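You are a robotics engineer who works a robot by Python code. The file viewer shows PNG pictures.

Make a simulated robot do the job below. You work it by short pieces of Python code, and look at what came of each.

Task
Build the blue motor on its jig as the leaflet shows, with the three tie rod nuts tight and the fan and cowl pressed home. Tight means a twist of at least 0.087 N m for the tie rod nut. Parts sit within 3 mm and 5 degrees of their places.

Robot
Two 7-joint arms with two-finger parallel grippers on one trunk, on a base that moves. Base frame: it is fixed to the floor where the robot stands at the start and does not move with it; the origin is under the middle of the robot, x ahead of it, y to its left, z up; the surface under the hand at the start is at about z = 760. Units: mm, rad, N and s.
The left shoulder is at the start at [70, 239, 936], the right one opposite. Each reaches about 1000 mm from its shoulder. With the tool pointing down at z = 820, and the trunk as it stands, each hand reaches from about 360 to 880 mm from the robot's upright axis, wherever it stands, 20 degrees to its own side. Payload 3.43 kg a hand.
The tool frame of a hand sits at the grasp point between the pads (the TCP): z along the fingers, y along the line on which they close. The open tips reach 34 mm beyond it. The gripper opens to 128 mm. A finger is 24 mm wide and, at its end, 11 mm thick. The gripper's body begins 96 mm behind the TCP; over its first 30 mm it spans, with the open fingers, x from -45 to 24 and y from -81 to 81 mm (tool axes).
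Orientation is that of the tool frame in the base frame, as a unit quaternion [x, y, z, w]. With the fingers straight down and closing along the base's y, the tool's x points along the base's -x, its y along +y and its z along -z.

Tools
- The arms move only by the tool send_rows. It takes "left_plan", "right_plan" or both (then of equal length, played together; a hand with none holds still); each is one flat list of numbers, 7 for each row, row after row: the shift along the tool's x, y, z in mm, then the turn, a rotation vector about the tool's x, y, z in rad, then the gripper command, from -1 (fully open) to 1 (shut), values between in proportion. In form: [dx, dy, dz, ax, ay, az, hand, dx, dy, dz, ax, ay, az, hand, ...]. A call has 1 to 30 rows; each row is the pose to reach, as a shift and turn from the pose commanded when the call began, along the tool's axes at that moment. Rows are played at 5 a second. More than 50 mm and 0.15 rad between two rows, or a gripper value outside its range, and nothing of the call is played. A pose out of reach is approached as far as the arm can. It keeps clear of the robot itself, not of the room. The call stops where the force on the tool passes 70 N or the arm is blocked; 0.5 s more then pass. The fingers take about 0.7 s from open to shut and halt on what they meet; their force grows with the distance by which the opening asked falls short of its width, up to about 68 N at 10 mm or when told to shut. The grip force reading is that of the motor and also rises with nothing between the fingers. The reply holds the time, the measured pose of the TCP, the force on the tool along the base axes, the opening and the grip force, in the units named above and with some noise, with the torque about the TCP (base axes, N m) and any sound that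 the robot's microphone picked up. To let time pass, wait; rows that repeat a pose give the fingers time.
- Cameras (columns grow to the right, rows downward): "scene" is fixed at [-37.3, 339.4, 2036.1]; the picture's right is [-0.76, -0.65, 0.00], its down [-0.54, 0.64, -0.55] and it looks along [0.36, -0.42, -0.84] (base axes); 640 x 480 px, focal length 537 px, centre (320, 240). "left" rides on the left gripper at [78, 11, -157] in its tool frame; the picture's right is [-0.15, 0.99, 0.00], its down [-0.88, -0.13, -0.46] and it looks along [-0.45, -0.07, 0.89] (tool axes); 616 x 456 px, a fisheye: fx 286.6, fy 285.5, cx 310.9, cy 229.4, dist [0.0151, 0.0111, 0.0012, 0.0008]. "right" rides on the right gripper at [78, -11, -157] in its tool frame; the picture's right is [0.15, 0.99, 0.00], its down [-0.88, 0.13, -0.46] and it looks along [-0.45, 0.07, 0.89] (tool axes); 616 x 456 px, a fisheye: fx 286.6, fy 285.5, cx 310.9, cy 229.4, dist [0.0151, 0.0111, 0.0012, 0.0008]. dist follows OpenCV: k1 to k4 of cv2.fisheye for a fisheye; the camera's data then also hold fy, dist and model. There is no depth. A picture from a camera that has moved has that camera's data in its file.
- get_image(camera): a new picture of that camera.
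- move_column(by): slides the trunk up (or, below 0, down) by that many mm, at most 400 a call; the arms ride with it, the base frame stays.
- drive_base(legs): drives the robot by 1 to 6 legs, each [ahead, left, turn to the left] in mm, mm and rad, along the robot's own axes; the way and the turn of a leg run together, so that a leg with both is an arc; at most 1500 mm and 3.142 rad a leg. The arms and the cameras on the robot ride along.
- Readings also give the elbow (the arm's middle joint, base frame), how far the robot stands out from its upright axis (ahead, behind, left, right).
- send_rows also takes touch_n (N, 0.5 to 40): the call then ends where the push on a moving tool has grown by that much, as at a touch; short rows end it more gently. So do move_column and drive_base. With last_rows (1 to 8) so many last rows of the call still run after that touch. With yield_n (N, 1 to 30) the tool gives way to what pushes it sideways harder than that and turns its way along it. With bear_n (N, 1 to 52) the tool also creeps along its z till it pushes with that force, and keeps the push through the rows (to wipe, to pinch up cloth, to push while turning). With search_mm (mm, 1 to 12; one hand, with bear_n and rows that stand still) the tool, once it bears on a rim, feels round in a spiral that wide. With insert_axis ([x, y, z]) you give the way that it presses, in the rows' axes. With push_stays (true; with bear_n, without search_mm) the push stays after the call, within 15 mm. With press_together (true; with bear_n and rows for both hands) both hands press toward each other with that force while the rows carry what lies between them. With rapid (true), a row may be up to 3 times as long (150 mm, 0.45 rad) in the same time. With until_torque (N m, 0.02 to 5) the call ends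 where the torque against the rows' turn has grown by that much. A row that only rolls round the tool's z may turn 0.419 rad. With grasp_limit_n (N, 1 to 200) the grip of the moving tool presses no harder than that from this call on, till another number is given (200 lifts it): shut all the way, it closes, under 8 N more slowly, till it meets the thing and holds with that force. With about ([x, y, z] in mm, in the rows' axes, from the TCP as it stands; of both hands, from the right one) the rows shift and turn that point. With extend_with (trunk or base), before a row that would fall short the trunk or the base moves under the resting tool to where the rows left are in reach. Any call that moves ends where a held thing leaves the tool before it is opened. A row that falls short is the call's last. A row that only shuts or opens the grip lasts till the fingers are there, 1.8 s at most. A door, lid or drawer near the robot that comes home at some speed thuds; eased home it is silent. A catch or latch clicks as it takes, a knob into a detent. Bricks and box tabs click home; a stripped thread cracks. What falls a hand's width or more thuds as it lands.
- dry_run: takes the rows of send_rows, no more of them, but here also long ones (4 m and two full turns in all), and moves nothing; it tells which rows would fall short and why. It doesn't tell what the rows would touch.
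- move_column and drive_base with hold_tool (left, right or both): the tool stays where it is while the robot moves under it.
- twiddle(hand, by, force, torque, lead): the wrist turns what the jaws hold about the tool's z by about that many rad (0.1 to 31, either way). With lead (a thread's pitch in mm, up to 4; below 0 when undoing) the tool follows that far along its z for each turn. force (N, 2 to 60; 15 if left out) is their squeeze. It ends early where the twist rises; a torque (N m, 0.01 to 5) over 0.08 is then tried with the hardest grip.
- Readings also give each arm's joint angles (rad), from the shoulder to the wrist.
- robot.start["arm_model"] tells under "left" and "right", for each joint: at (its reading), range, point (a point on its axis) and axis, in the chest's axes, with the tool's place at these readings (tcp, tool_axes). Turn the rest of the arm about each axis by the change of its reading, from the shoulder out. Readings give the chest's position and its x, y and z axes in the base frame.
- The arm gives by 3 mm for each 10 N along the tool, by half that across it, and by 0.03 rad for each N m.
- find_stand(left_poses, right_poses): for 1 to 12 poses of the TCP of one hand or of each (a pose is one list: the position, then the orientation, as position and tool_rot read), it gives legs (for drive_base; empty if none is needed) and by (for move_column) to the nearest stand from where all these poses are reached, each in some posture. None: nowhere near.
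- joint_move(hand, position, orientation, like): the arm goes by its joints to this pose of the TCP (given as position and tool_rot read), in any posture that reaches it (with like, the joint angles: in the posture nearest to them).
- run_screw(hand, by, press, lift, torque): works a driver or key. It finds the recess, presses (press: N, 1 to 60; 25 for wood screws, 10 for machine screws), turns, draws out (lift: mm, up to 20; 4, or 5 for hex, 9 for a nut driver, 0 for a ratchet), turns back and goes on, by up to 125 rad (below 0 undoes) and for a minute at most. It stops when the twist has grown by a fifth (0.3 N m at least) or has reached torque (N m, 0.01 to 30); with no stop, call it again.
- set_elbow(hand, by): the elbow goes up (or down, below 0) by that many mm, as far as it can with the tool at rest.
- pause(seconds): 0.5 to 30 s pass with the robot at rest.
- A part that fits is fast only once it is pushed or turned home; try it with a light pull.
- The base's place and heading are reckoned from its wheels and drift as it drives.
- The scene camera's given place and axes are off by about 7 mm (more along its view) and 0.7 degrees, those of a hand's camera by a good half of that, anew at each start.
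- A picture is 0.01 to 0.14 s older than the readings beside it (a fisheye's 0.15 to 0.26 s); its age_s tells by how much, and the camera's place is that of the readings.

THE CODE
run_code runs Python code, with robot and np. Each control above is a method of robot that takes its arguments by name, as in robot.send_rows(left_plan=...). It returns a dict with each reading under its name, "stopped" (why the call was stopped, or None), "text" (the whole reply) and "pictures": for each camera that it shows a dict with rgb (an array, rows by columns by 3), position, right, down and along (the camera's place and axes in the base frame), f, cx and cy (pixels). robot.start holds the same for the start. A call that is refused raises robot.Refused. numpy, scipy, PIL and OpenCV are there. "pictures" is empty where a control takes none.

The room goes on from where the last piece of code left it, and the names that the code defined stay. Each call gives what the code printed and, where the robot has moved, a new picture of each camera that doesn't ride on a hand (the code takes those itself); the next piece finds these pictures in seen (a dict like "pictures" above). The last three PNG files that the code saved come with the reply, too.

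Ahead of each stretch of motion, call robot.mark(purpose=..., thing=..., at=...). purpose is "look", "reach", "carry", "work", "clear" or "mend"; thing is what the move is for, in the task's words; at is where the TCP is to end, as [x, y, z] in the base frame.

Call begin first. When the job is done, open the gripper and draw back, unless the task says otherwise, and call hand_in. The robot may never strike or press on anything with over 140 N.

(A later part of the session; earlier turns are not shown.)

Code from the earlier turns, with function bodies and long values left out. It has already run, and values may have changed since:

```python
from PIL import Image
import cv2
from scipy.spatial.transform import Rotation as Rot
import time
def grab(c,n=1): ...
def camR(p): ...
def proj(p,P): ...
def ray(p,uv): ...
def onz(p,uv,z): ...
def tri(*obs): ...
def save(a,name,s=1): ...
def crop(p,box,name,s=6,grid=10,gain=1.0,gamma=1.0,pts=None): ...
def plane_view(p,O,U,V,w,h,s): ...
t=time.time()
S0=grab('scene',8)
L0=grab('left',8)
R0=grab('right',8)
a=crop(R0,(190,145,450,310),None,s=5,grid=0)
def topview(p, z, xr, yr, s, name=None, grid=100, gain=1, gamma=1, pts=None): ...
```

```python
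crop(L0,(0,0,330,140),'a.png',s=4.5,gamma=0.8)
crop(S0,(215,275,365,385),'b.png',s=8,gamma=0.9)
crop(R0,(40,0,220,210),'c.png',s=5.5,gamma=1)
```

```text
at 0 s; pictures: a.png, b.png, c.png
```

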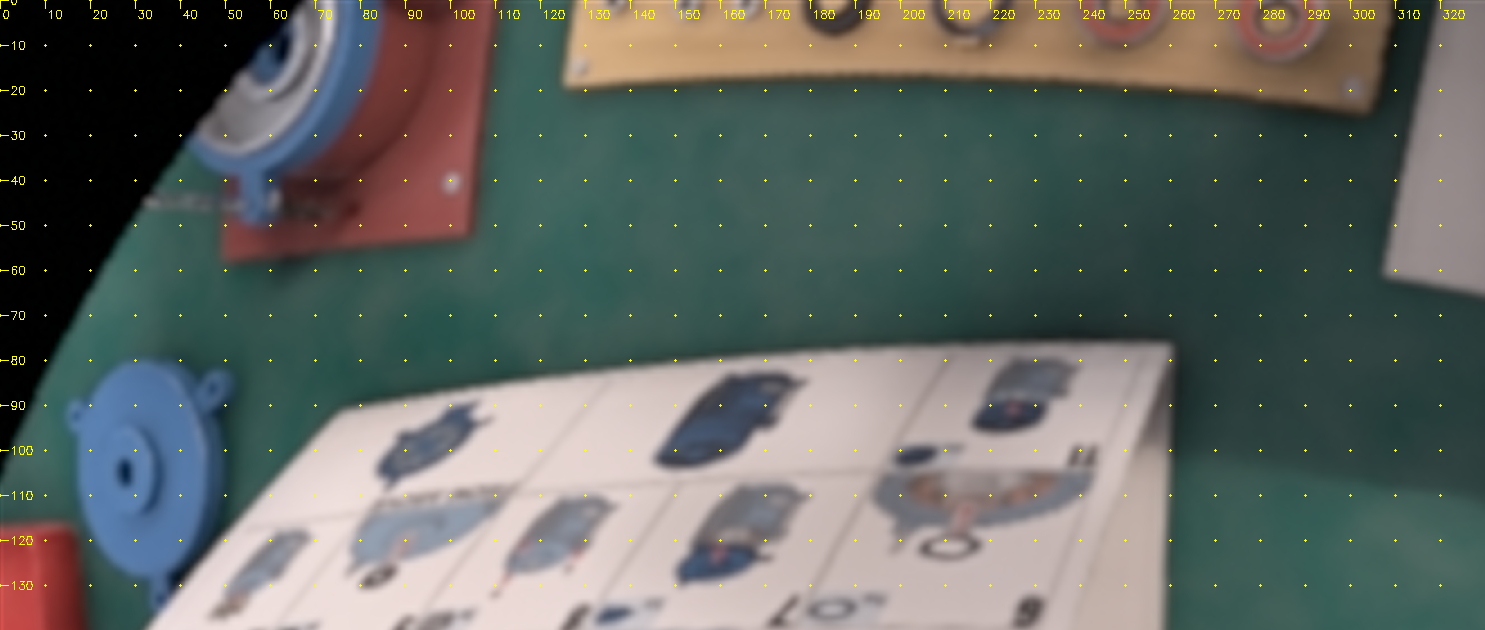

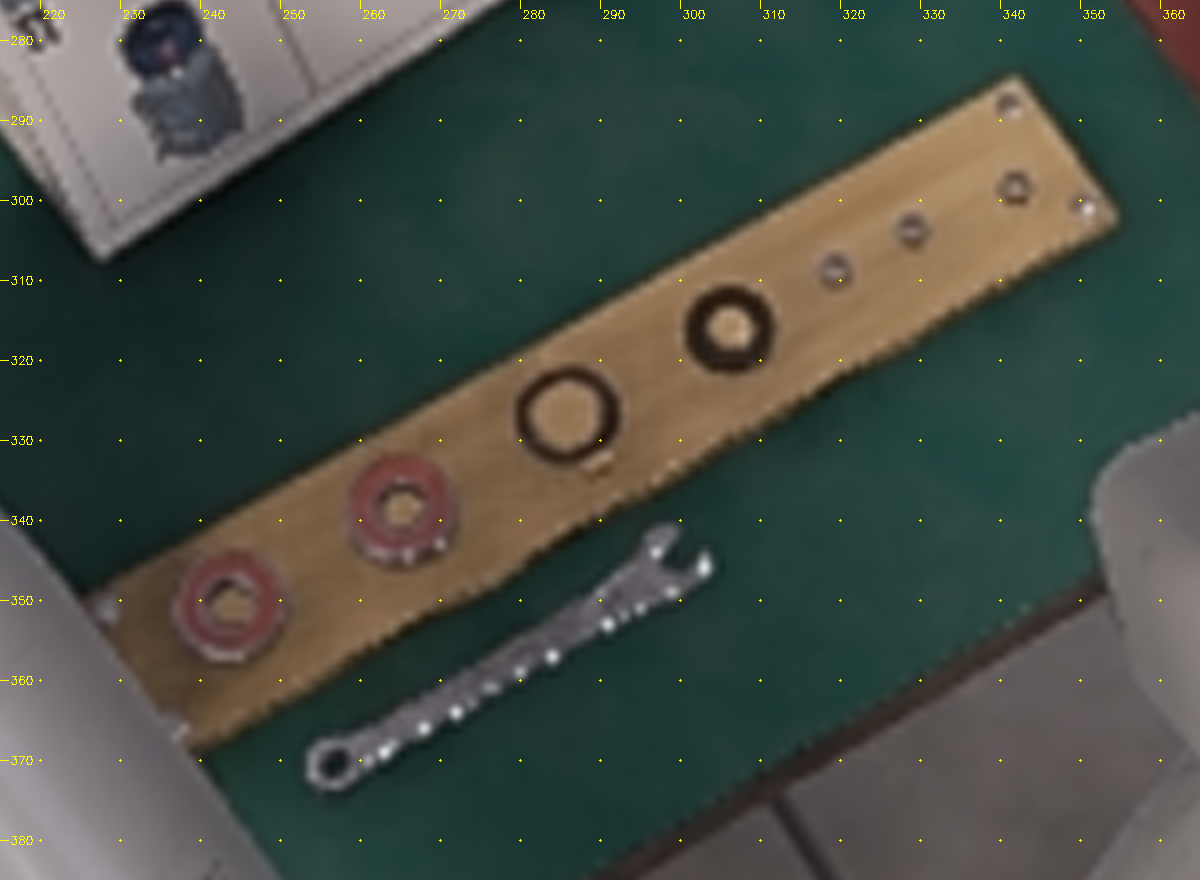

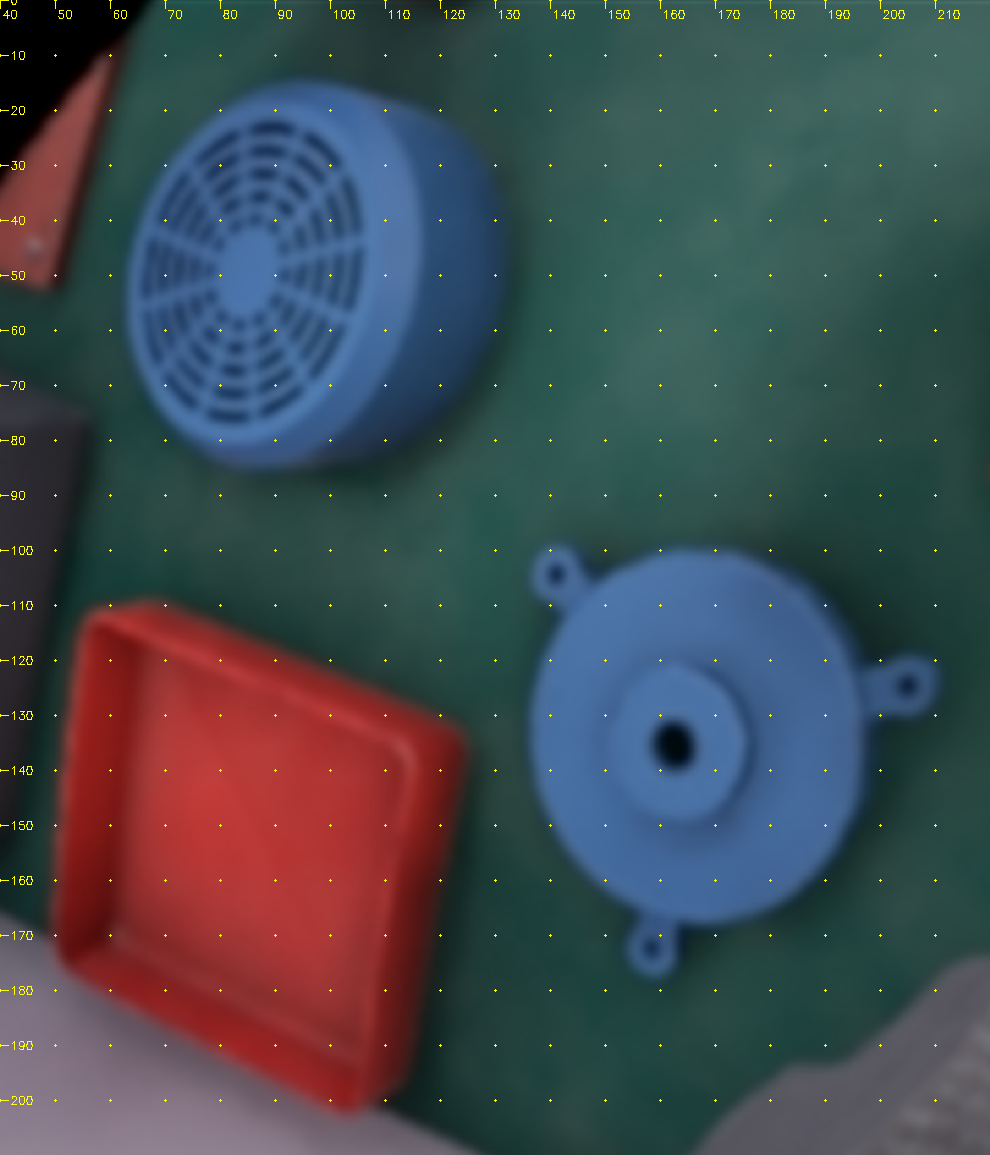

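```python
crop(L0,(370,140,480,245),'a.png',s=10,gamma=0.7)
```

```text
at 0 s; pictures: a.png
```

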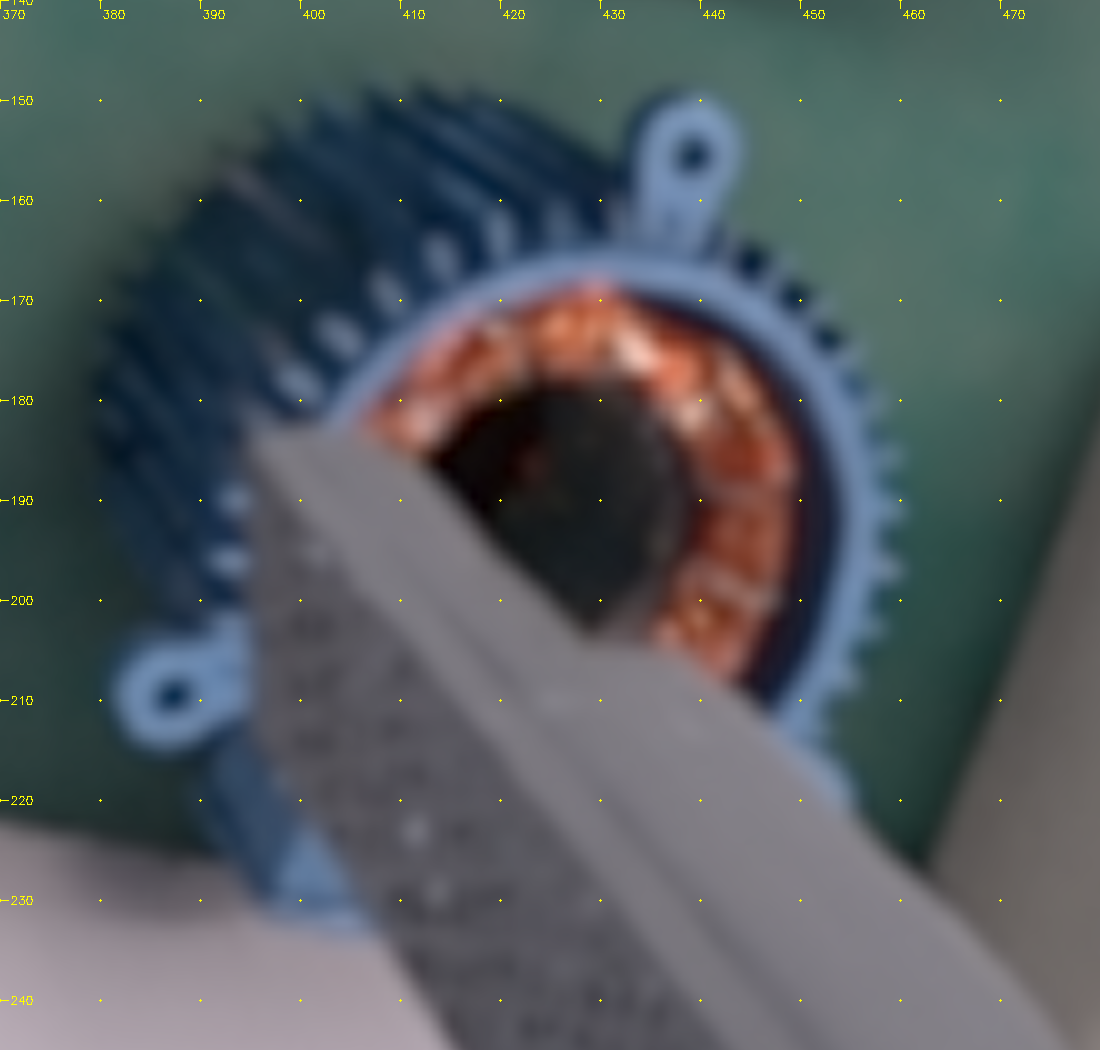

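```python
from scipy.optimize import least_squares
PICS={'S0':S0,'L0':L0,'R0':R0}
OBS={
'psA':{'S0':(352.3,263.9),'R0':(319.5,113.3),'L0':(100.2,40.4)},
'psB':{'S0':(380.3,299.8),'R0':(358,40.5)},
'psC':{'S0':(396,239.2),'R0':(231.4,74.3)},
'pcA':{'S0':(344.5,259),'R0':(318,130),'L0':(104.5,52.5)},
'pcC':{'S0':(394.3,232),'R0':(220,86.5),'L0':(49,58)},
'bs1':{'S0':(341.2,288.1),'R0':(372.6,106.7),'L0':(129,14.8)},
'bs2':{'S0':(350.5,300.8),'R0':(386,82.4)},
'bs3':{'S0':(228,351),'R0':(511,199.5),'L0':(300.3,19.3)},
'nut1':{'S0':(341.9,298.5),'R0':(390.9,96.5)},
'nut2':{'S0':(329,303.7),'R0':(409,111.2)},
'nut3':{'S0':(319.4,308.8),'R0':(423.3,120.9)},
'brg1':{'S0':(265.2,338.1),'R0':(491,169)},
'brg2':{'S0':(243.5,350),'R0':(510.3,184.3),'L0':(283.8,4)},
'shH':{'S0':(389.7,194.3),'R0':(162.6,135.6),'L0':(27.7,105)},
'shL1':{'S0':(413,195.4),'R0':(141,104.3),'L0':(17,92)},
'shL2':{'S0':(381.3,215.3),'R0':(205,124.5),'L0':(47.3,86.3)},
'shL3':{'S0':(374.2,182.2),'R0':(158.4,172.4),'L0':(35.5,132)},
'rod1':{'S0':(379.2,210.3),'R0':(247.5,99)},
'rod2':{'S0':(384.6,252.6),'R0':(364.6,24.6)},
'jigH':{'S0':(390,260),'R0':(292,51)},
'hL1':{'S0':(99.3,283.7),'L0':(387.4,209.4)},
'hL2':{'S0':(89.7,330.3),'L0':(439.2,155.5)},
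'wr':{'S0':(256.8,370.3),'R0':(520,157)},
'lfBL':{'S0':(227.7,307.7),'L0':(260.5,76.2)},
'lfBR':{'S0':(351.7,226.8),'L0':(75.2,91.2),'R0':(252,153.8)},
}
def corr(p,c):
    q=dict(p); R=camR(p); q['position']=p['position']+R@c[:3]; R2=R@Rot.from_rotvec(c[3:6]).as_matrix()
    q['right'],q['down'],q['along']=R2.T; return q
def bundle(verbose=True):
    names=list(OBS); cams=['scene','left','right']
    X0=[tri(*[(PICS[k],uv) for k,uv in OBS[n].items()])[0] for n in names]
    sig=np.r_[[5]*3,[0.009]*3,[2.5]*3,[0.005]*3,[2.5]*3,[0.005]*3]
    def res(x):
        C={c:x[6*i:6*i+6] for i,c in enumerate(cams)}
        Q={k:corr(p,C[p['name']]) for k,p in PICS.items()}
        r=[x[:18]/sig]
        for i,n in enumerate(names):
            for k,uv in OBS[n].items():
                r.append((proj(Q[k],x[18+3*i:21+3*i])[0]-uv)/0.4)
        return np.concatenate(r)
    s=least_squares(res,np.r_[np.zeros(18),np.ravel(X0)],x_scale=np.r_[sig,np.ones(3*len(names))])
    C={c:s.x[6*i:6*i+6] for i,c in enumerate(cams)}
    P={n:s.x[18+3*i:21+3*i] for i,n in enumerate(names)}
    if verbose:
        print(C, np.sqrt(np.mean(s.fun[18:]**2))*0.4)
        for n in names: print(n,P[n].round(1))
    return C,P
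CAL,P=bundle()
Sc=corr(S0,CAL['scene']);Lc=corr(L0,CAL['left']);Rc=corr(R0,CAL['right'])
print('hL3',onz(Sc,(49.3,308.7),P['hL1'][2]),'rod3',onz(Sc,(425.8,229.3),P['rod1'][2]))
```

```text
{'scene': array([2.528, 0.456, 1.908, 0.   , 0.004, 0.007]), 'left': array([ 2.153, -1.908, -0.028,  0.002,  0.001, -0.003]), 'right': array([-2.079,  1.899, -0.496, -0.001, -0.002,  0.007])} 0.15757402388708186
psA [ 376.8 -297.1  767.2]
psB [ 253.3 -257.1  765.6]
psC [ 330.4 -438.8  769.4]
pcA [ 404.1 -295.7  762.7]
pcC [ 350.3 -456.8  765.8]
bs1 [ 352.5 -218.   768.3]
bs2 [ 310.4 -204.1  767.8]
bs3 [456.5  99.9 768.3]
nut1 [ 330.8 -193.3  771.5]
nut2 [ 347.2 -159.8  771.7]
nut3 [ 357.  -132.5  771.6]
brg1 [406.8  18.6 777.8]
brg2 [425.7  76.1 777.2]
shH [ 432.  -544.6  786.7]
shL1 [ 381.6 -595.2  772.5]
shL2 [ 412.4 -476.3  770.8]
shL3 [ 500.  -561.7  772.9]
rod1 [ 360.1 -371.5  950.2]
rod2 [ 276.7 -277.3  951.7]
jigH [ 292.3 -348.   811.4]
hL1 [793.3 198.6 858.9]
hL2 [708.7 290.7 859.4]
wr [370.1  89.6 764. ]
lfBL [546.7  14.7 760. ]
lfBR [ 455.3 -395.5  764.7]
hL3 [[829.77  318.619 858.906]] rod3 [[ 239.143 -397.66   950.156]]
at 0 s; pictures: none, as the robot has not moved
```

```python
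def tv(p,c,half,s,grid=20,gamma=1,circles=(),gain=1):
    a=topview(p,c[2],(c[0]-half,c[0]+half),(c[1]-half,c[1]+half),s,None,grid=grid,gamma=gamma,gain=gain)
    for r in circles:
        for t in np.arange(0,360,6): 
            cv2.circle(a,(int(round((half+r*np.cos(np.radians(t)))*s)),int(round((half+r*np.sin(np.radians(t)))*s))),1,(0,255,0),-1)
    return a
hc=(P['hL1']+P['hL2']+np.array([829.8,318.6,859]))/3; print(hc)
save(np.hstack([tv(Sc,hc,95,4,gamma=.7,circles=(55,61)),tv(Lc,hc,95,4,gamma=.7,circles=(55,61))]),'a.png')
jc=np.array([292,-348.5,836])
save(np.hstack([tv(Sc,jc,95,4,gamma=.7,circles=(55,16)),tv(Rc,jc,95,4,gamma=.7,circles=(55,16))]),'b.png')
sc=np.array([431.5,-544.5,780])
save(np.hstack([tv(Sc,sc,85,3,gamma=.7,circles=(55,)),tv(Rc,sc,85,3,gamma=.7,circles=(55,)),tv(Lc,sc,85,3,gamma=.7,circles=(55,))]),'c.png')
```

```text
[777.263 269.277 859.116]
at 0 s; pictures: a.png, b.png, c.png
```

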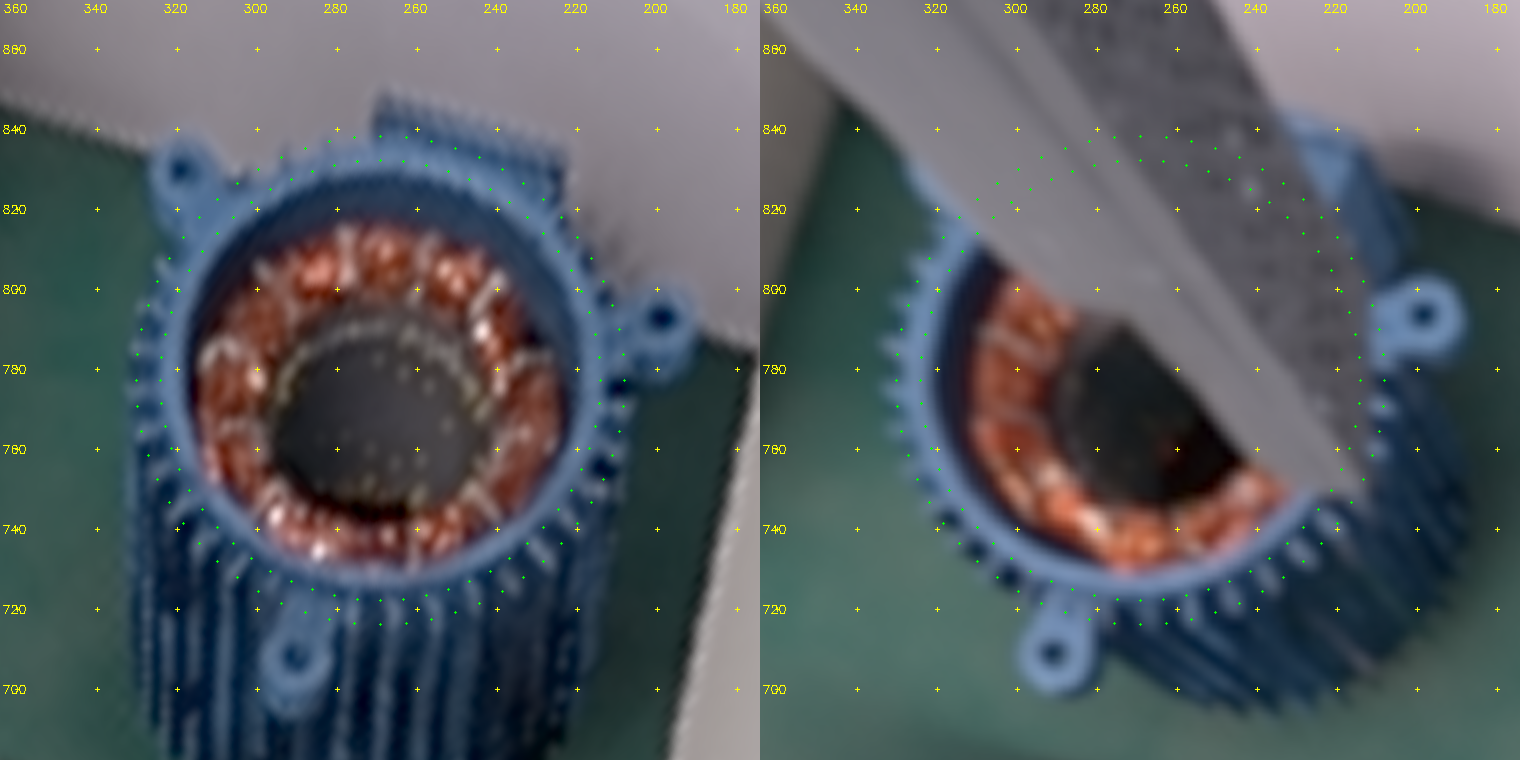

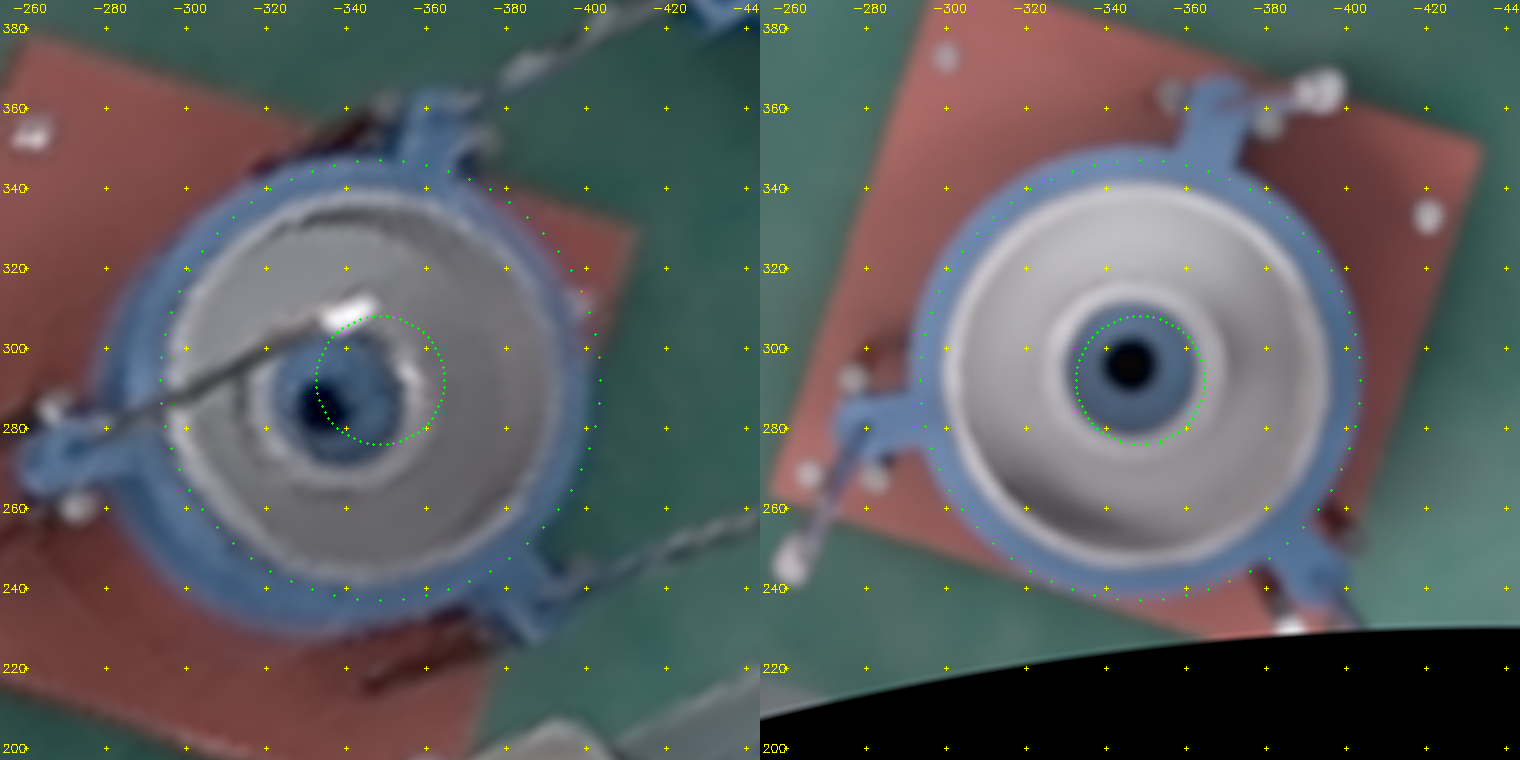

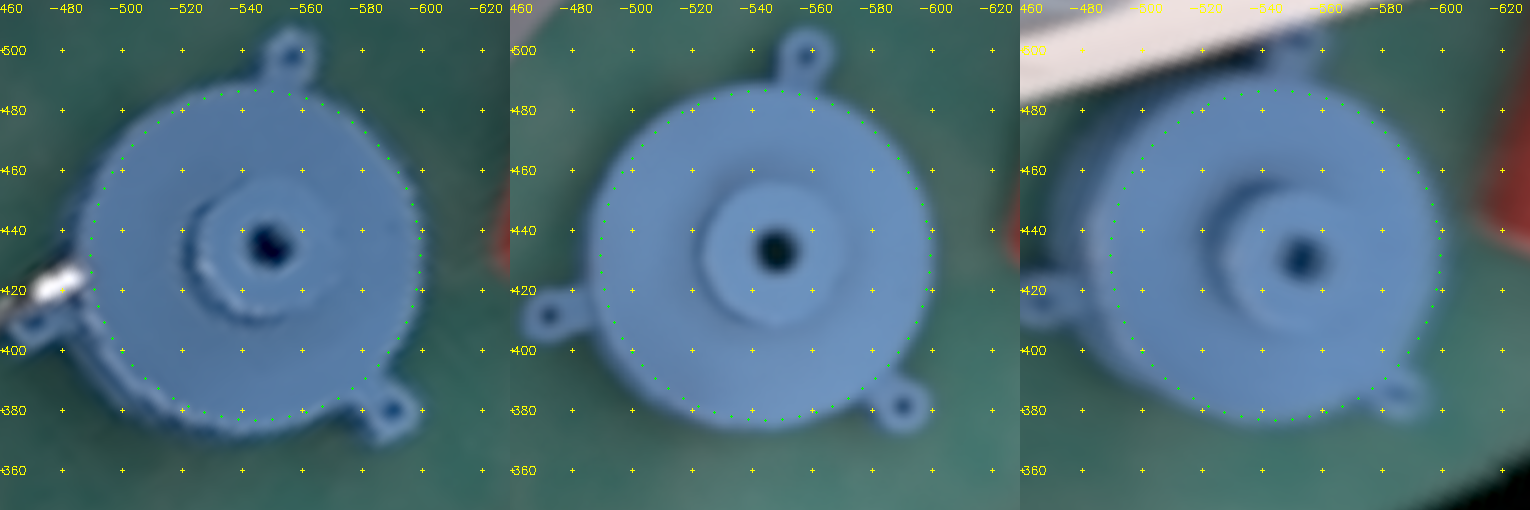

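```python
d=P['bs3']-P['bs1']; TH=np.arctan2(d[1],d[0])-np.pi/2; print(np.degrees(TH))
Ub=np.array([np.cos(TH),np.sin(TH),0]);Vb=np.array([-np.sin(TH),np.cos(TH),0]);Zb=np.array([0,0,1.])
def uvz(X): X=np.array(X).reshape(-1,3); return np.c_[X@Ub,X@Vb,X[:,2]].round(1).squeeze()
def W(u,v,z): return Ub*u+Vb*v+Zb*z
for n in P: print(n,uvz(P[n]))
print('leaf2 front corner',uvz(onz(Rc,(549,158),761)),'back',uvz(onz(Rc,(497.5,233),761)),uvz(onz(Lc,(307.5,61),761)), 'back left',uvz(onz(Lc,(508,121),761)))
X,e=tri((Sc,(176.7,211.3)),(Lc,(219.5,213.5)));print('leaf1 TL',uvz(X),e)
ztop=X[2]
print('leaf1 TR',uvz(onz(Sc,(319,132),ztop)))
print('leaf2 top right',uvz(onz(Lc,(362,1),ztop)),'top left',uvz(onz(Sc,(0,397),ztop)),uvz(onz(Sc,(130,332),ztop)))
print('wall',uvz(onz(Sc,[(40,313),(109,280),(559,63)],760)))
print('front',uvz(onz(Sc,[(290,384),(352,346.5),(639,173)],760)))
print('cowl', uvz(onz(Rc,(85,49.5),810)),uvz(onz(Rc,(85,49.5),820)))
print('fan',uvz(onz(Sc,(554,103.3),785)))
print('rotor base',uvz(onz(Sc,(492,223),760)),'top',[uvz(onz(Sc,(514,174),z)) for z in (940,950,960,970)])
crop(R0,(470,130,616,330),'a.png',s=5)
crop(L0,(290,0,616,150),'b.png',s=4)
topview(Rc,760,(180,480),(-850,-450),3,'c.png',grid=20,gamma=.7)
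```

```text
-18.1206826313074
psA [ 450.5 -165.2  767.2]
psB [ 320.7 -165.6  765.6]
psC [ 450.4 -314.3  769.4]
pcA [ 476.  -155.3  762.7]
pcC [ 475.  -325.2  765.8]
bs1 [402.8 -97.5 768.3]
bs2 [358.5 -97.4 767.8]
bs3 [402.8 236.9 768.3]
nut1 [374.6 -80.8 771.5]
nut2 [379.7 -43.9 771.7]
nut3 [380.5 -14.8 771.6]
brg1 [380.9 144.2 777.8]
brg2 [380.9 204.7 777.2]
shH [ 580.  -383.2  786.7]
shL1 [ 547.8 -447.   772.5]
shL2 [ 540.1 -324.4  770.8]
shL3 [ 649.9 -378.3  772.9]
rod1 [ 457.8 -241.1  950.2]
rod2 [ 349.2 -177.5  951.7]
jigH [ 386.  -239.9  811.4]
hL1 [692.2 435.4 858.9]
hL2 [583.1 496.7 859.4]
wr [323.8 200.3 764. ]
lfBL [515. 184. 760.]
lfBR [ 555.7 -234.2  764.7]
leaf2 front corner [280.7 273.9 761. ] back [475.2 266.8 761. ] [475.7 261.7 761. ] back left [478.9 685.3 761. ]
leaf1 TL [ 674.1  199.2 1011.2] [array([-0.2,  0.5]), array([-1. ,  0.5])]
leaf1 TR [ 716.4 -223.2 1011.2]
leaf2 top right [ 434.5  308.1 1011.2] top left [ 446.3  663.  1011.2] [ 442.   403.4 1011.2]
wall [[  760.    606.3   760. ]
 [  759.3   419.8   760. ]
 [  759.7 -1272.9   760. ]]
front [[  252.7   148.    760. ]
 [  253.1   -32.3   760. ]
 [  255.7 -1101.    760. ]]
cowl [ 484.1 -568.1  810. ] [ 482.7 -558.8  820. ]
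fan [  603.1 -1076.6   785. ]
rotor base [ 353.4 -587.5  760. ] top [array([ 372.5, -617.9,  940. ]), array([ 367.8, -609.5,  950. ]), array([ 363.1, -601. ,  960. ]), array([ 358.4, -592.5,  970. ])]
at 0 s; pictures: a.png, b.png, c.png
```

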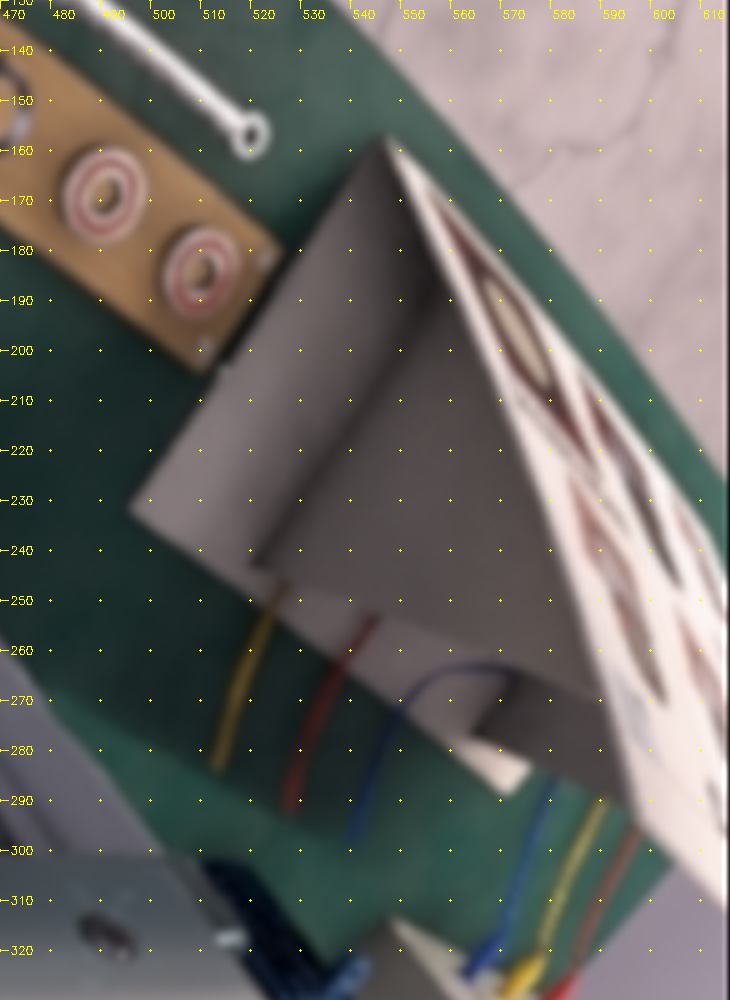

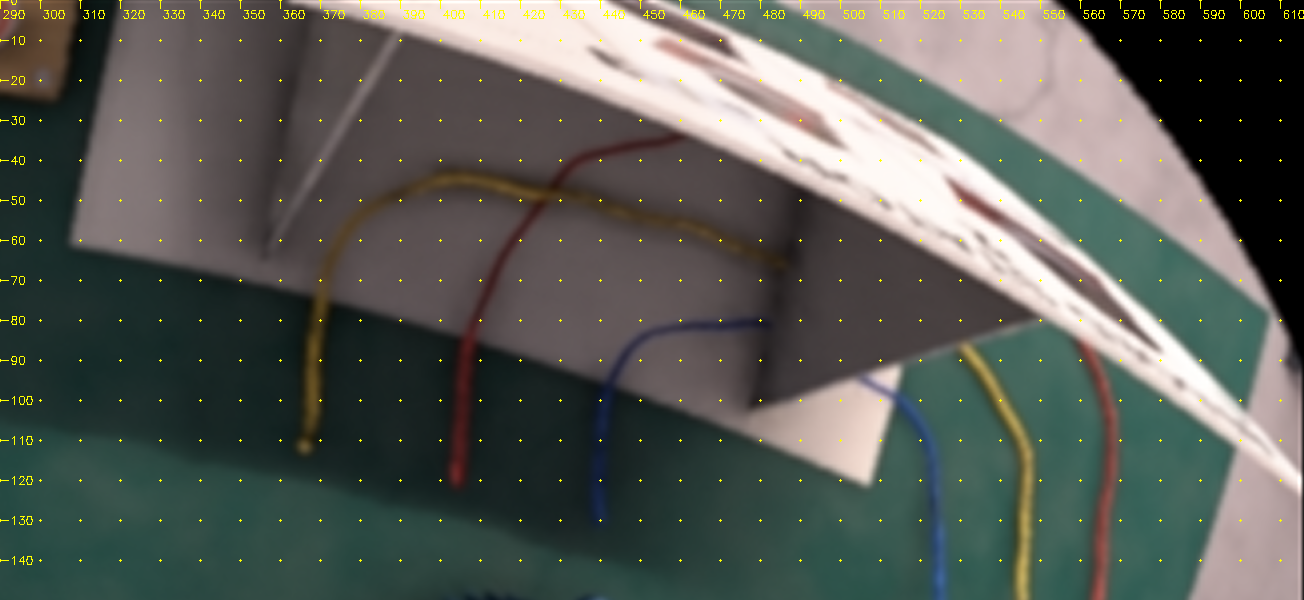

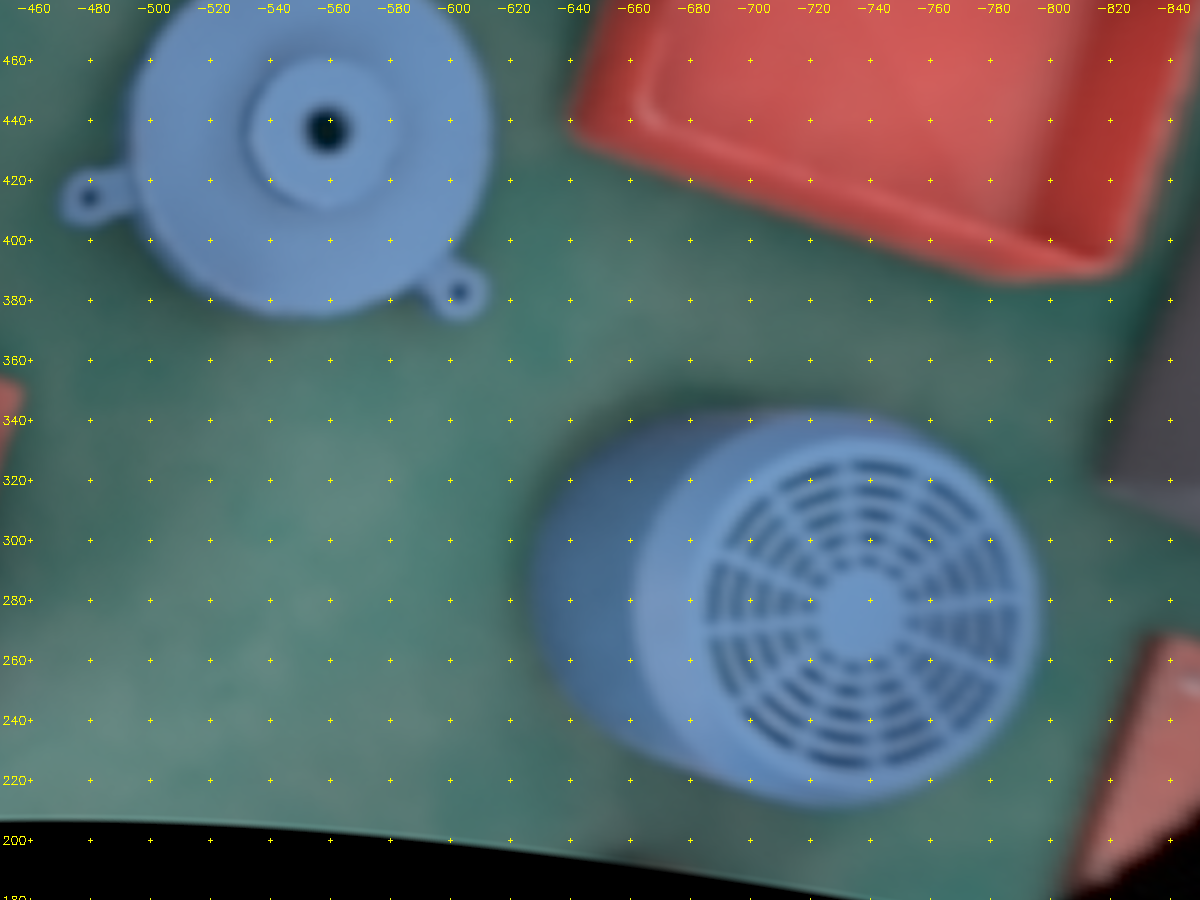

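```python
r=robot.get_image(camera='right'); print(r.keys()); print(r['text'])
ps=[robot.get_image(camera='right')['pictures']['right'] for i in range(10)]
print(np.array([p['position'] for p in ps])); print(np.array([p['along'] for p in ps]).std(0)*1000)
AM=robot.start['arm_model']
def fk(h,q):
    m=AM[h]; T=np.eye(4); pts=[]
    for i in range(7):
        a=np.array(m['axis'][i]);a/=np.linalg.norm(a); p=np.array(m['point'][i])
        pts.append(T[:3,:3]@p+T[:3,3])
        R=Rot.from_rotvec(a*(q[i]-m['at'][i])).as_matrix(); E=np.eye(4);E[:3,:3]=R;E[:3,3]=p-R@p; T=T@E
    return T[:3,:3]@np.array(m['tcp'])+T[:3,3], T[:3,:3]@np.array(m['tool_axes']).T, np.array(pts)
def Rdown(yaw): return Rot.from_euler('z',yaw).as_matrix()@np.diag([-1.,1,-1])
def Rb(deg): return Rdown(TH+np.radians(deg))
def quat(R): return Rot.from_matrix(R).as_quat().tolist()
def pose(p,R): return [float(x) for x in p]+quat(R)
print(robot.find_stand(right_poses=[pose(W(381,205,804),Rb(90)),pose(W(381,205,1000),Rb(90)),pose(W(386,-240,850),Rb(60)),pose(W(386,-240,1010),Rb(60))],left_poses=[pose(W(655,498,860),Rb(0)),pose(W(655,498,1130),Rb(0))])['text'])
```

```text
dict_keys(['stopped', 'text', 'taken', 'pictures'])
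taken
[[ 347.6 -313.2 1217.1]
 [ 347.6 -313.2 1217.1]
 [ 347.6 -313.2 1217.1]
 [ 347.6 -313.2 1217.1]
 [ 347.6 -313.2 1217.1]
 [ 347.6 -313.2 1217.1]
 [ 347.6 -313.2 1217.1]
 [ 347.6 -313.2 1217.1]
 [ 347.6 -313.2 1217.1]
 [ 347.6 -313.2 1217.1]]
[0. 0. 0.]
legs: [[0.0, 75.0, 0.0], [0.0, 0.0, -0.524]]
by: 300.0
at 0 s; pictures: scene
```

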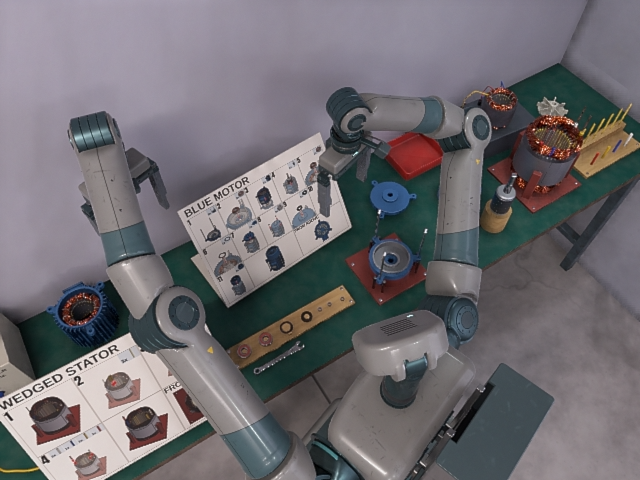

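```python
def _rot(a,t):
    K=np.array([[0,-a[2],a[1]],[a[2],0,-a[0]],[-a[1],a[0],0]]); return np.eye(3)+np.sin(t)*K+(1-np.cos(t))*K@K
AX={h:np.array(AM[h]['axis'])/np.linalg.norm(AM[h]['axis'],axis=1)[:,None] for h in AM}
PT={h:np.array(AM[h]['point']) for h in AM}
def fkJ(h,q):
    m=AM[h]; R=np.eye(3); t=np.zeros(3); pts=[];axs=[]
    for i in range(7):
        pts.append(R@PT[h][i]+t); axs.append(R@AX[h][i])
        E=_rot(AX[h][i],q[i]-m['at'][i]); t=t+R@(PT[h][i]-E@PT[h][i]); R=R@E
    p=R@np.array(m['tcp'])+t; pts=np.array(pts);axs=np.array(axs)
    return p,R@np.array(m['tool_axes']).T,pts,np.vstack([np.cross(axs,p-pts).T,axs.T*200])
def ik(h,p,R,q0,it=60):
    rg=np.array(AM[h]['range']); q=np.array(q0,float)
    for k in range(it):
        pp,RR,pts,J=fkJ(h,q); e=np.r_[p-pp,200*Rot.from_matrix(R@RR.T).as_rotvec()]
        Ji=J.T@np.linalg.inv(J@J.T+100*np.eye(6))
        g=np.maximum(0,0.35-(q-rg[:,0]))-np.maximum(0,0.35-(rg[:,1]-q))
        dq=Ji@e+(np.eye(7)-Ji@J)@g*(0.4 if k<it-10 else 0); dq*=min(1,0.3/np.abs(dq).max().clip(1e-9))
        q=np.clip(q+dq,rg[:,0],rg[:,1])
    return q,np.linalg.norm(e),np.minimum(q-rg[:,0],rg[:,1]-q),pts
def chk(h,p,R,base,zc,q0=None,label=''):
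    Rz=Rot.from_euler('z',base[2]).as_matrix(); c=np.array([base[0],base[1],zc])+Rz@[4,0,0]
    q,e,mg,pts=ik(h,Rz.T@(p-c),Rz.T@R,AM[h]['at'] if q0 is None else q0)
    print(label,h,'err %.1f'%e,'margin %.2f j%d'%(mg.min(),mg.argmin()+1),q.round(2),'elbow',uvz(Rz@pts[3]+c).round(0))
    return q
for zc in (1036,1136,1236):
    print(zc)
    b=(0,0,0)
    chk('right',W(381,205,804),Rb(90),b,zc,label='brg2')
    chk('right',W(381,144,804),Rb(45),b,zc,label='brg1')
    chk('right',W(381,205,950),Rb(90),b,zc,label='brg2up')
    chk('right',W(386,-240,850),Rb(60),b,zc,label='jig')
    chk('right',W(386,-240,1020),Rb(60),b,zc,label='jigup')
    chk('left',W(655,498,860),Rb(0),b,zc,label='hous')
    chk('left',W(655,498,1130),Rb(0),b,zc,label='housup')
```

```text
1036
brg2 right err 0.0 margin 0.50 j2 [ 1.72  0.1  -1.72  2.    1.66 -1.38  0.62] elbow [ 548.  -83. 1100.]
brg1 right err 0.0 margin 0.34 j4 [ 1.81  0.21 -1.81  2.17  1.67 -1.28  1.44] elbow [ 553. -132. 1134.]
brg2up right err 0.0 margin 0.48 j6 [ 1.92  0.12 -1.53  1.92  1.93 -1.53  0.54] elbow [ 529.  -99. 1188.]
jig right err 65.6 margin 0.00 j4 [ 1.87  1.45 -1.66  2.51  1.78 -1.63  0.51] elbow [ 349. -580. 1060.]
jigup right err 0.0 margin 0.06 j4 [ 2.58  1.29 -1.84  2.45  2.3  -1.8   0.48] elbow [ 348. -561. 1158.]
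hous left err 0.0 margin 0.47 j3 [ 1.86  0.41 -2.1   0.96  2.03 -1.41  0.12] elbow [ 319.  510. 1136.]
housup left err 12.5 margin 0.17 j6 [ 2.12  0.18 -2.23  0.42  2.27 -1.84 -0.16] elbow [ 362.  379. 1213.]
1136
brg2 right err 0.0 margin 0.48 j2 [ 1.57  0.08 -1.85  1.97  1.46 -1.31  0.65] elbow [ 550.  -74. 1130.]
brg1 right err 0.0 margin 0.38 j4 [ 1.63  0.19 -1.93  2.13  1.43 -1.24  1.49] elbow [ 562. -119. 1153.]
brg2up right err 0.0 margin 0.51 j2 [ 1.79  0.11 -1.66  1.99  1.75 -1.42  0.6 ] elbow [ 544.  -88. 1230.]
jig right err 74.5 margin 0.00 j4 [ 1.62  1.45 -1.87  2.51  1.35 -1.46  0.52] elbow [ 352. -579. 1132.]
jigup right err 39.3 margin 0.00 j4 [ 2.14  1.4  -1.66  2.51  2.04 -1.72  0.52] elbow [ 356. -572. 1192.]
hous left err 0.0 margin 0.44 j3 [ 1.73  0.41 -2.12  0.97  1.98 -1.27  0.14] elbow [ 329.  513. 1184.]
housup left err 0.0 margin 0.33 j6 [ 2.04  0.29 -2.15  0.68  2.18 -1.68 -0.03] elbow [ 323.  460. 1312.]
1236
brg2 right err 0.0 margin 0.46 j2 [ 1.41  0.06 -1.96  1.86  1.29 -1.24  0.63] elbow [ 541.  -68. 1159.]
brg1 right err 0.0 margin 0.49 j4 [ 1.44  0.17 -2.02  2.03  1.23 -1.21  1.48] elbow [ 556. -115. 1169.]
brg2up right err 0.0 margin 0.49 j2 [ 1.64  0.09 -1.79  1.99  1.55 -1.35  0.64] elbow [ 551.  -78. 1261.]
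jig right err 30.3 margin 0.00 j4 [ 1.39  1.35 -2.04  2.51  0.99 -1.28  0.6 ] elbow [ 382. -559. 1201.]
jigup right err 72.5 margin 0.00 j4 [ 1.79  1.46 -1.72  2.51  1.65 -1.58  0.51] elbow [ 346. -582. 1250.]
hous left err 0.0 margin 0.43 j3 [ 1.57  0.37 -2.13  0.88  1.96 -1.15  0.11] elbow [ 341.  501. 1221.]
housup left err 0.0 margin 0.49 j3 [ 1.93  0.39 -2.08  0.89  2.06 -1.52  0.09] elbow [ 317.  499. 1368.]
at 0 s; pictures: none, as the robot has not moved
```

```python
def marg(h,p,R,base,zc):
    Rz=Rot.from_euler('z',base[2]).as_matrix(); c=np.array([base[0],base[1],zc])+Rz@[4,0,0]
    q0=[1.8,0.5,-1.9,1.5,1.7,-1.4,0.3]
    q,e,mg,pts=ik(h,Rz.T@(p-c),Rz.T@R,q0,it=30)
    return mg[:6].min() if e<1 else -e/100
def B(u,v,hd): x=W(u,v,0); return (x[0],x[1],TH+np.radians(hd))
out=[]
t=time.time()
for u in (-100,-60,-20,10):
  for v in (-150,-100,-50,0,50,100):
    for hd in (-30,-20,-10,0,10):
      zc=1136;b=B(u,v,hd)
      m=[marg('left',W(655,498,860),Rb(0),b,zc),marg('left',W(620,498,1130),Rb(0),b,zc),marg('left',W(386,-240,850),Rb(-60),b,zc),marg('left',W(386,-240,1100),Rb(-150),b,zc),marg('left',W(381,205,804),Rb(0),b,zc),
         marg('right',W(386,-240,850),Rb(0),b,zc),marg('right',W(386,-240,1100),Rb(0),b,zc),marg('right',W(381,205,804),Rb(90),b,zc),marg('right',W(355,-588,980),Rb(0),b,zc)]
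      out.append([u,v,hd]+m)
out=np.array(out); print(time.time()-t)
i=np.argsort(-out[:,3:8].min(1))[:15]; print(out[i].round(2))
```

```text
8.340890884399414
[[ -60.   -100.      0.      0.61    0.24    0.34    0.37    0.23    0.24    0.39   -0.21    0.29]
 [-100.    -50.      0.      0.55    0.23    0.24    0.25    0.34    0.34    0.45    0.09    0.31]
 [-100.    -50.    -10.      0.59    0.22    0.43    0.38    0.22    0.48    0.48   -0.72    0.44]
 [ -60.    -50.      0.      0.62    0.26    0.23    0.26    0.22    0.22    0.36    0.09    0.25]
 [-100.      0.    -10.      0.58    0.24    0.32    0.33    0.22    0.47    0.45    0.02    0.42]
 [-100.     50.    -10.      0.58    0.26    0.21    0.21    0.23    0.47    0.42    0.13    0.41]
 [-100.   -100.    -10.      0.59    0.2     0.54    0.39    0.24    0.51    0.5    -1.6     0.47]
 [ -20.   -150.     10.      0.4     0.19    0.27    0.31    0.27    0.05    0.21    0.03    0.12]
 [  10.   -150.     10.      0.61    0.24    0.25    0.31    0.18   -0.14    0.14    0.02    0.05]
 [ -60.   -150.    -10.      0.56    0.18    0.47    0.43    0.17    0.43    0.55   -2.28    0.4 ]
 [ -20.   -100.     10.      0.61    0.25    0.16    0.2     0.24    0.      0.16    0.15    0.12]
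 [ -20.   -150.      0.      0.61    0.23    0.42    0.44    0.16    0.18    0.33   -1.06    0.19]
 [  10.   -100.     10.      0.63    0.27    0.15    0.2     0.15   -0.39    0.09    0.13    0.14]
 [-100.    100.    -20.      0.53    0.2     0.3     0.3     0.15    0.62    0.42    0.07    0.46]
 [ -60.   -150.      0.      0.35    0.14    0.45    0.41    0.27    0.29    0.43   -1.11    0.29]]
at 0 s; pictures: none, as the robot has not moved
```

```python
LAST=dict(robot.start); LOG=[]
def upd(r,show=True):
    LAST.update({k:v for k,v in r.items() if k!='pictures'}); LOG.append({k:v for k,v in r.items() if k!='pictures'})
    if show: print(r['text'])
    return r
def leg_to(b):
    x,y,h=LAST['robot x, y, heading']; d=Rot.from_euler('z',-h).as_matrix()[:2,:2]@np.array([b[0]-x,b[1]-y]); w=b[2]-h
    if abs(w)>1e-4:
        V=np.array([[np.sin(w),-(1-np.cos(w))],[1-np.cos(w),np.sin(w)]])/w; d=np.linalg.solve(V,d)
    return [float(d[0]),float(d[1]),float(w)]
def mark(pu,th,at): robot.mark(purpose=pu,thing=th,at=[float(x) for x in at])
A=B(-65,-90,0)
print(leg_to(A))
mark('reach','bearing',W(381,144,804))
upd(robot.move_column(by=230),False)
upd(robot.drive_base(legs=[leg_to(A)]))
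L1=grab('left',4);R1=grab('right',4);S1=grab('scene',6)
print(L1['position'],R1['position'])
save(L1['rgb'],'a.png',2);save(R1['rgb'],'b.png',2)
```

```text
[-77.98567325697279, -78.88674935425193, -0.31326557462526383]
time_s: 5.8
left_position: [576.8, -196.1, 1362.5]
left_tool_rot: [0.155, 0.988, 0.001, 0.0]
left_wrist_force: [-0.4, -0.1, -0.1]
left_ft_torque: [0.02, -0.02, 0.0]
left_opening: 128.0
left_grip_force: 0.1
left_joint angles: [2.293, 0.003, -1.986, 0.522, 2.279, -2.005, 0.525]
left_elbow: [356.1, 11.7, 1439.9]
right_position: [222.2, -486.7, 1289.7]
right_tool_rot: [0.156, 0.988, 0.002, -0.001]
right_wrist_force: [-0.1, -0.7, -0.1]
right_ft_torque: [-0.02, -0.01, 0.02]
right_opening: 128.1
right_grip_force: 0.1
right_joint angles: [2.337, 0.92, -1.522, 1.887, 2.267, -2.011, 1.14]
right_elbow: [3.5, -686.8, 1361.6]
trunk travel left (down, up): [-647.0, 293.0]
robot x, y, heading: [-89.1, -68.6, -0.312]
stands out: [732.0, 299.0, 307.0, 637.0]
chest position: [-84.5, -69.1, 1165.5]
chest axes: [[0.9514, -0.3078, -0.0039], [0.3078, 0.9515, 0.0014], [0.0033, -0.0025, 1.0]]
[ 509.5 -159.2 1520.1] [ 144.8 -473.9 1445.7]
at 6 s; pictures: scene, a.png, b.png
```

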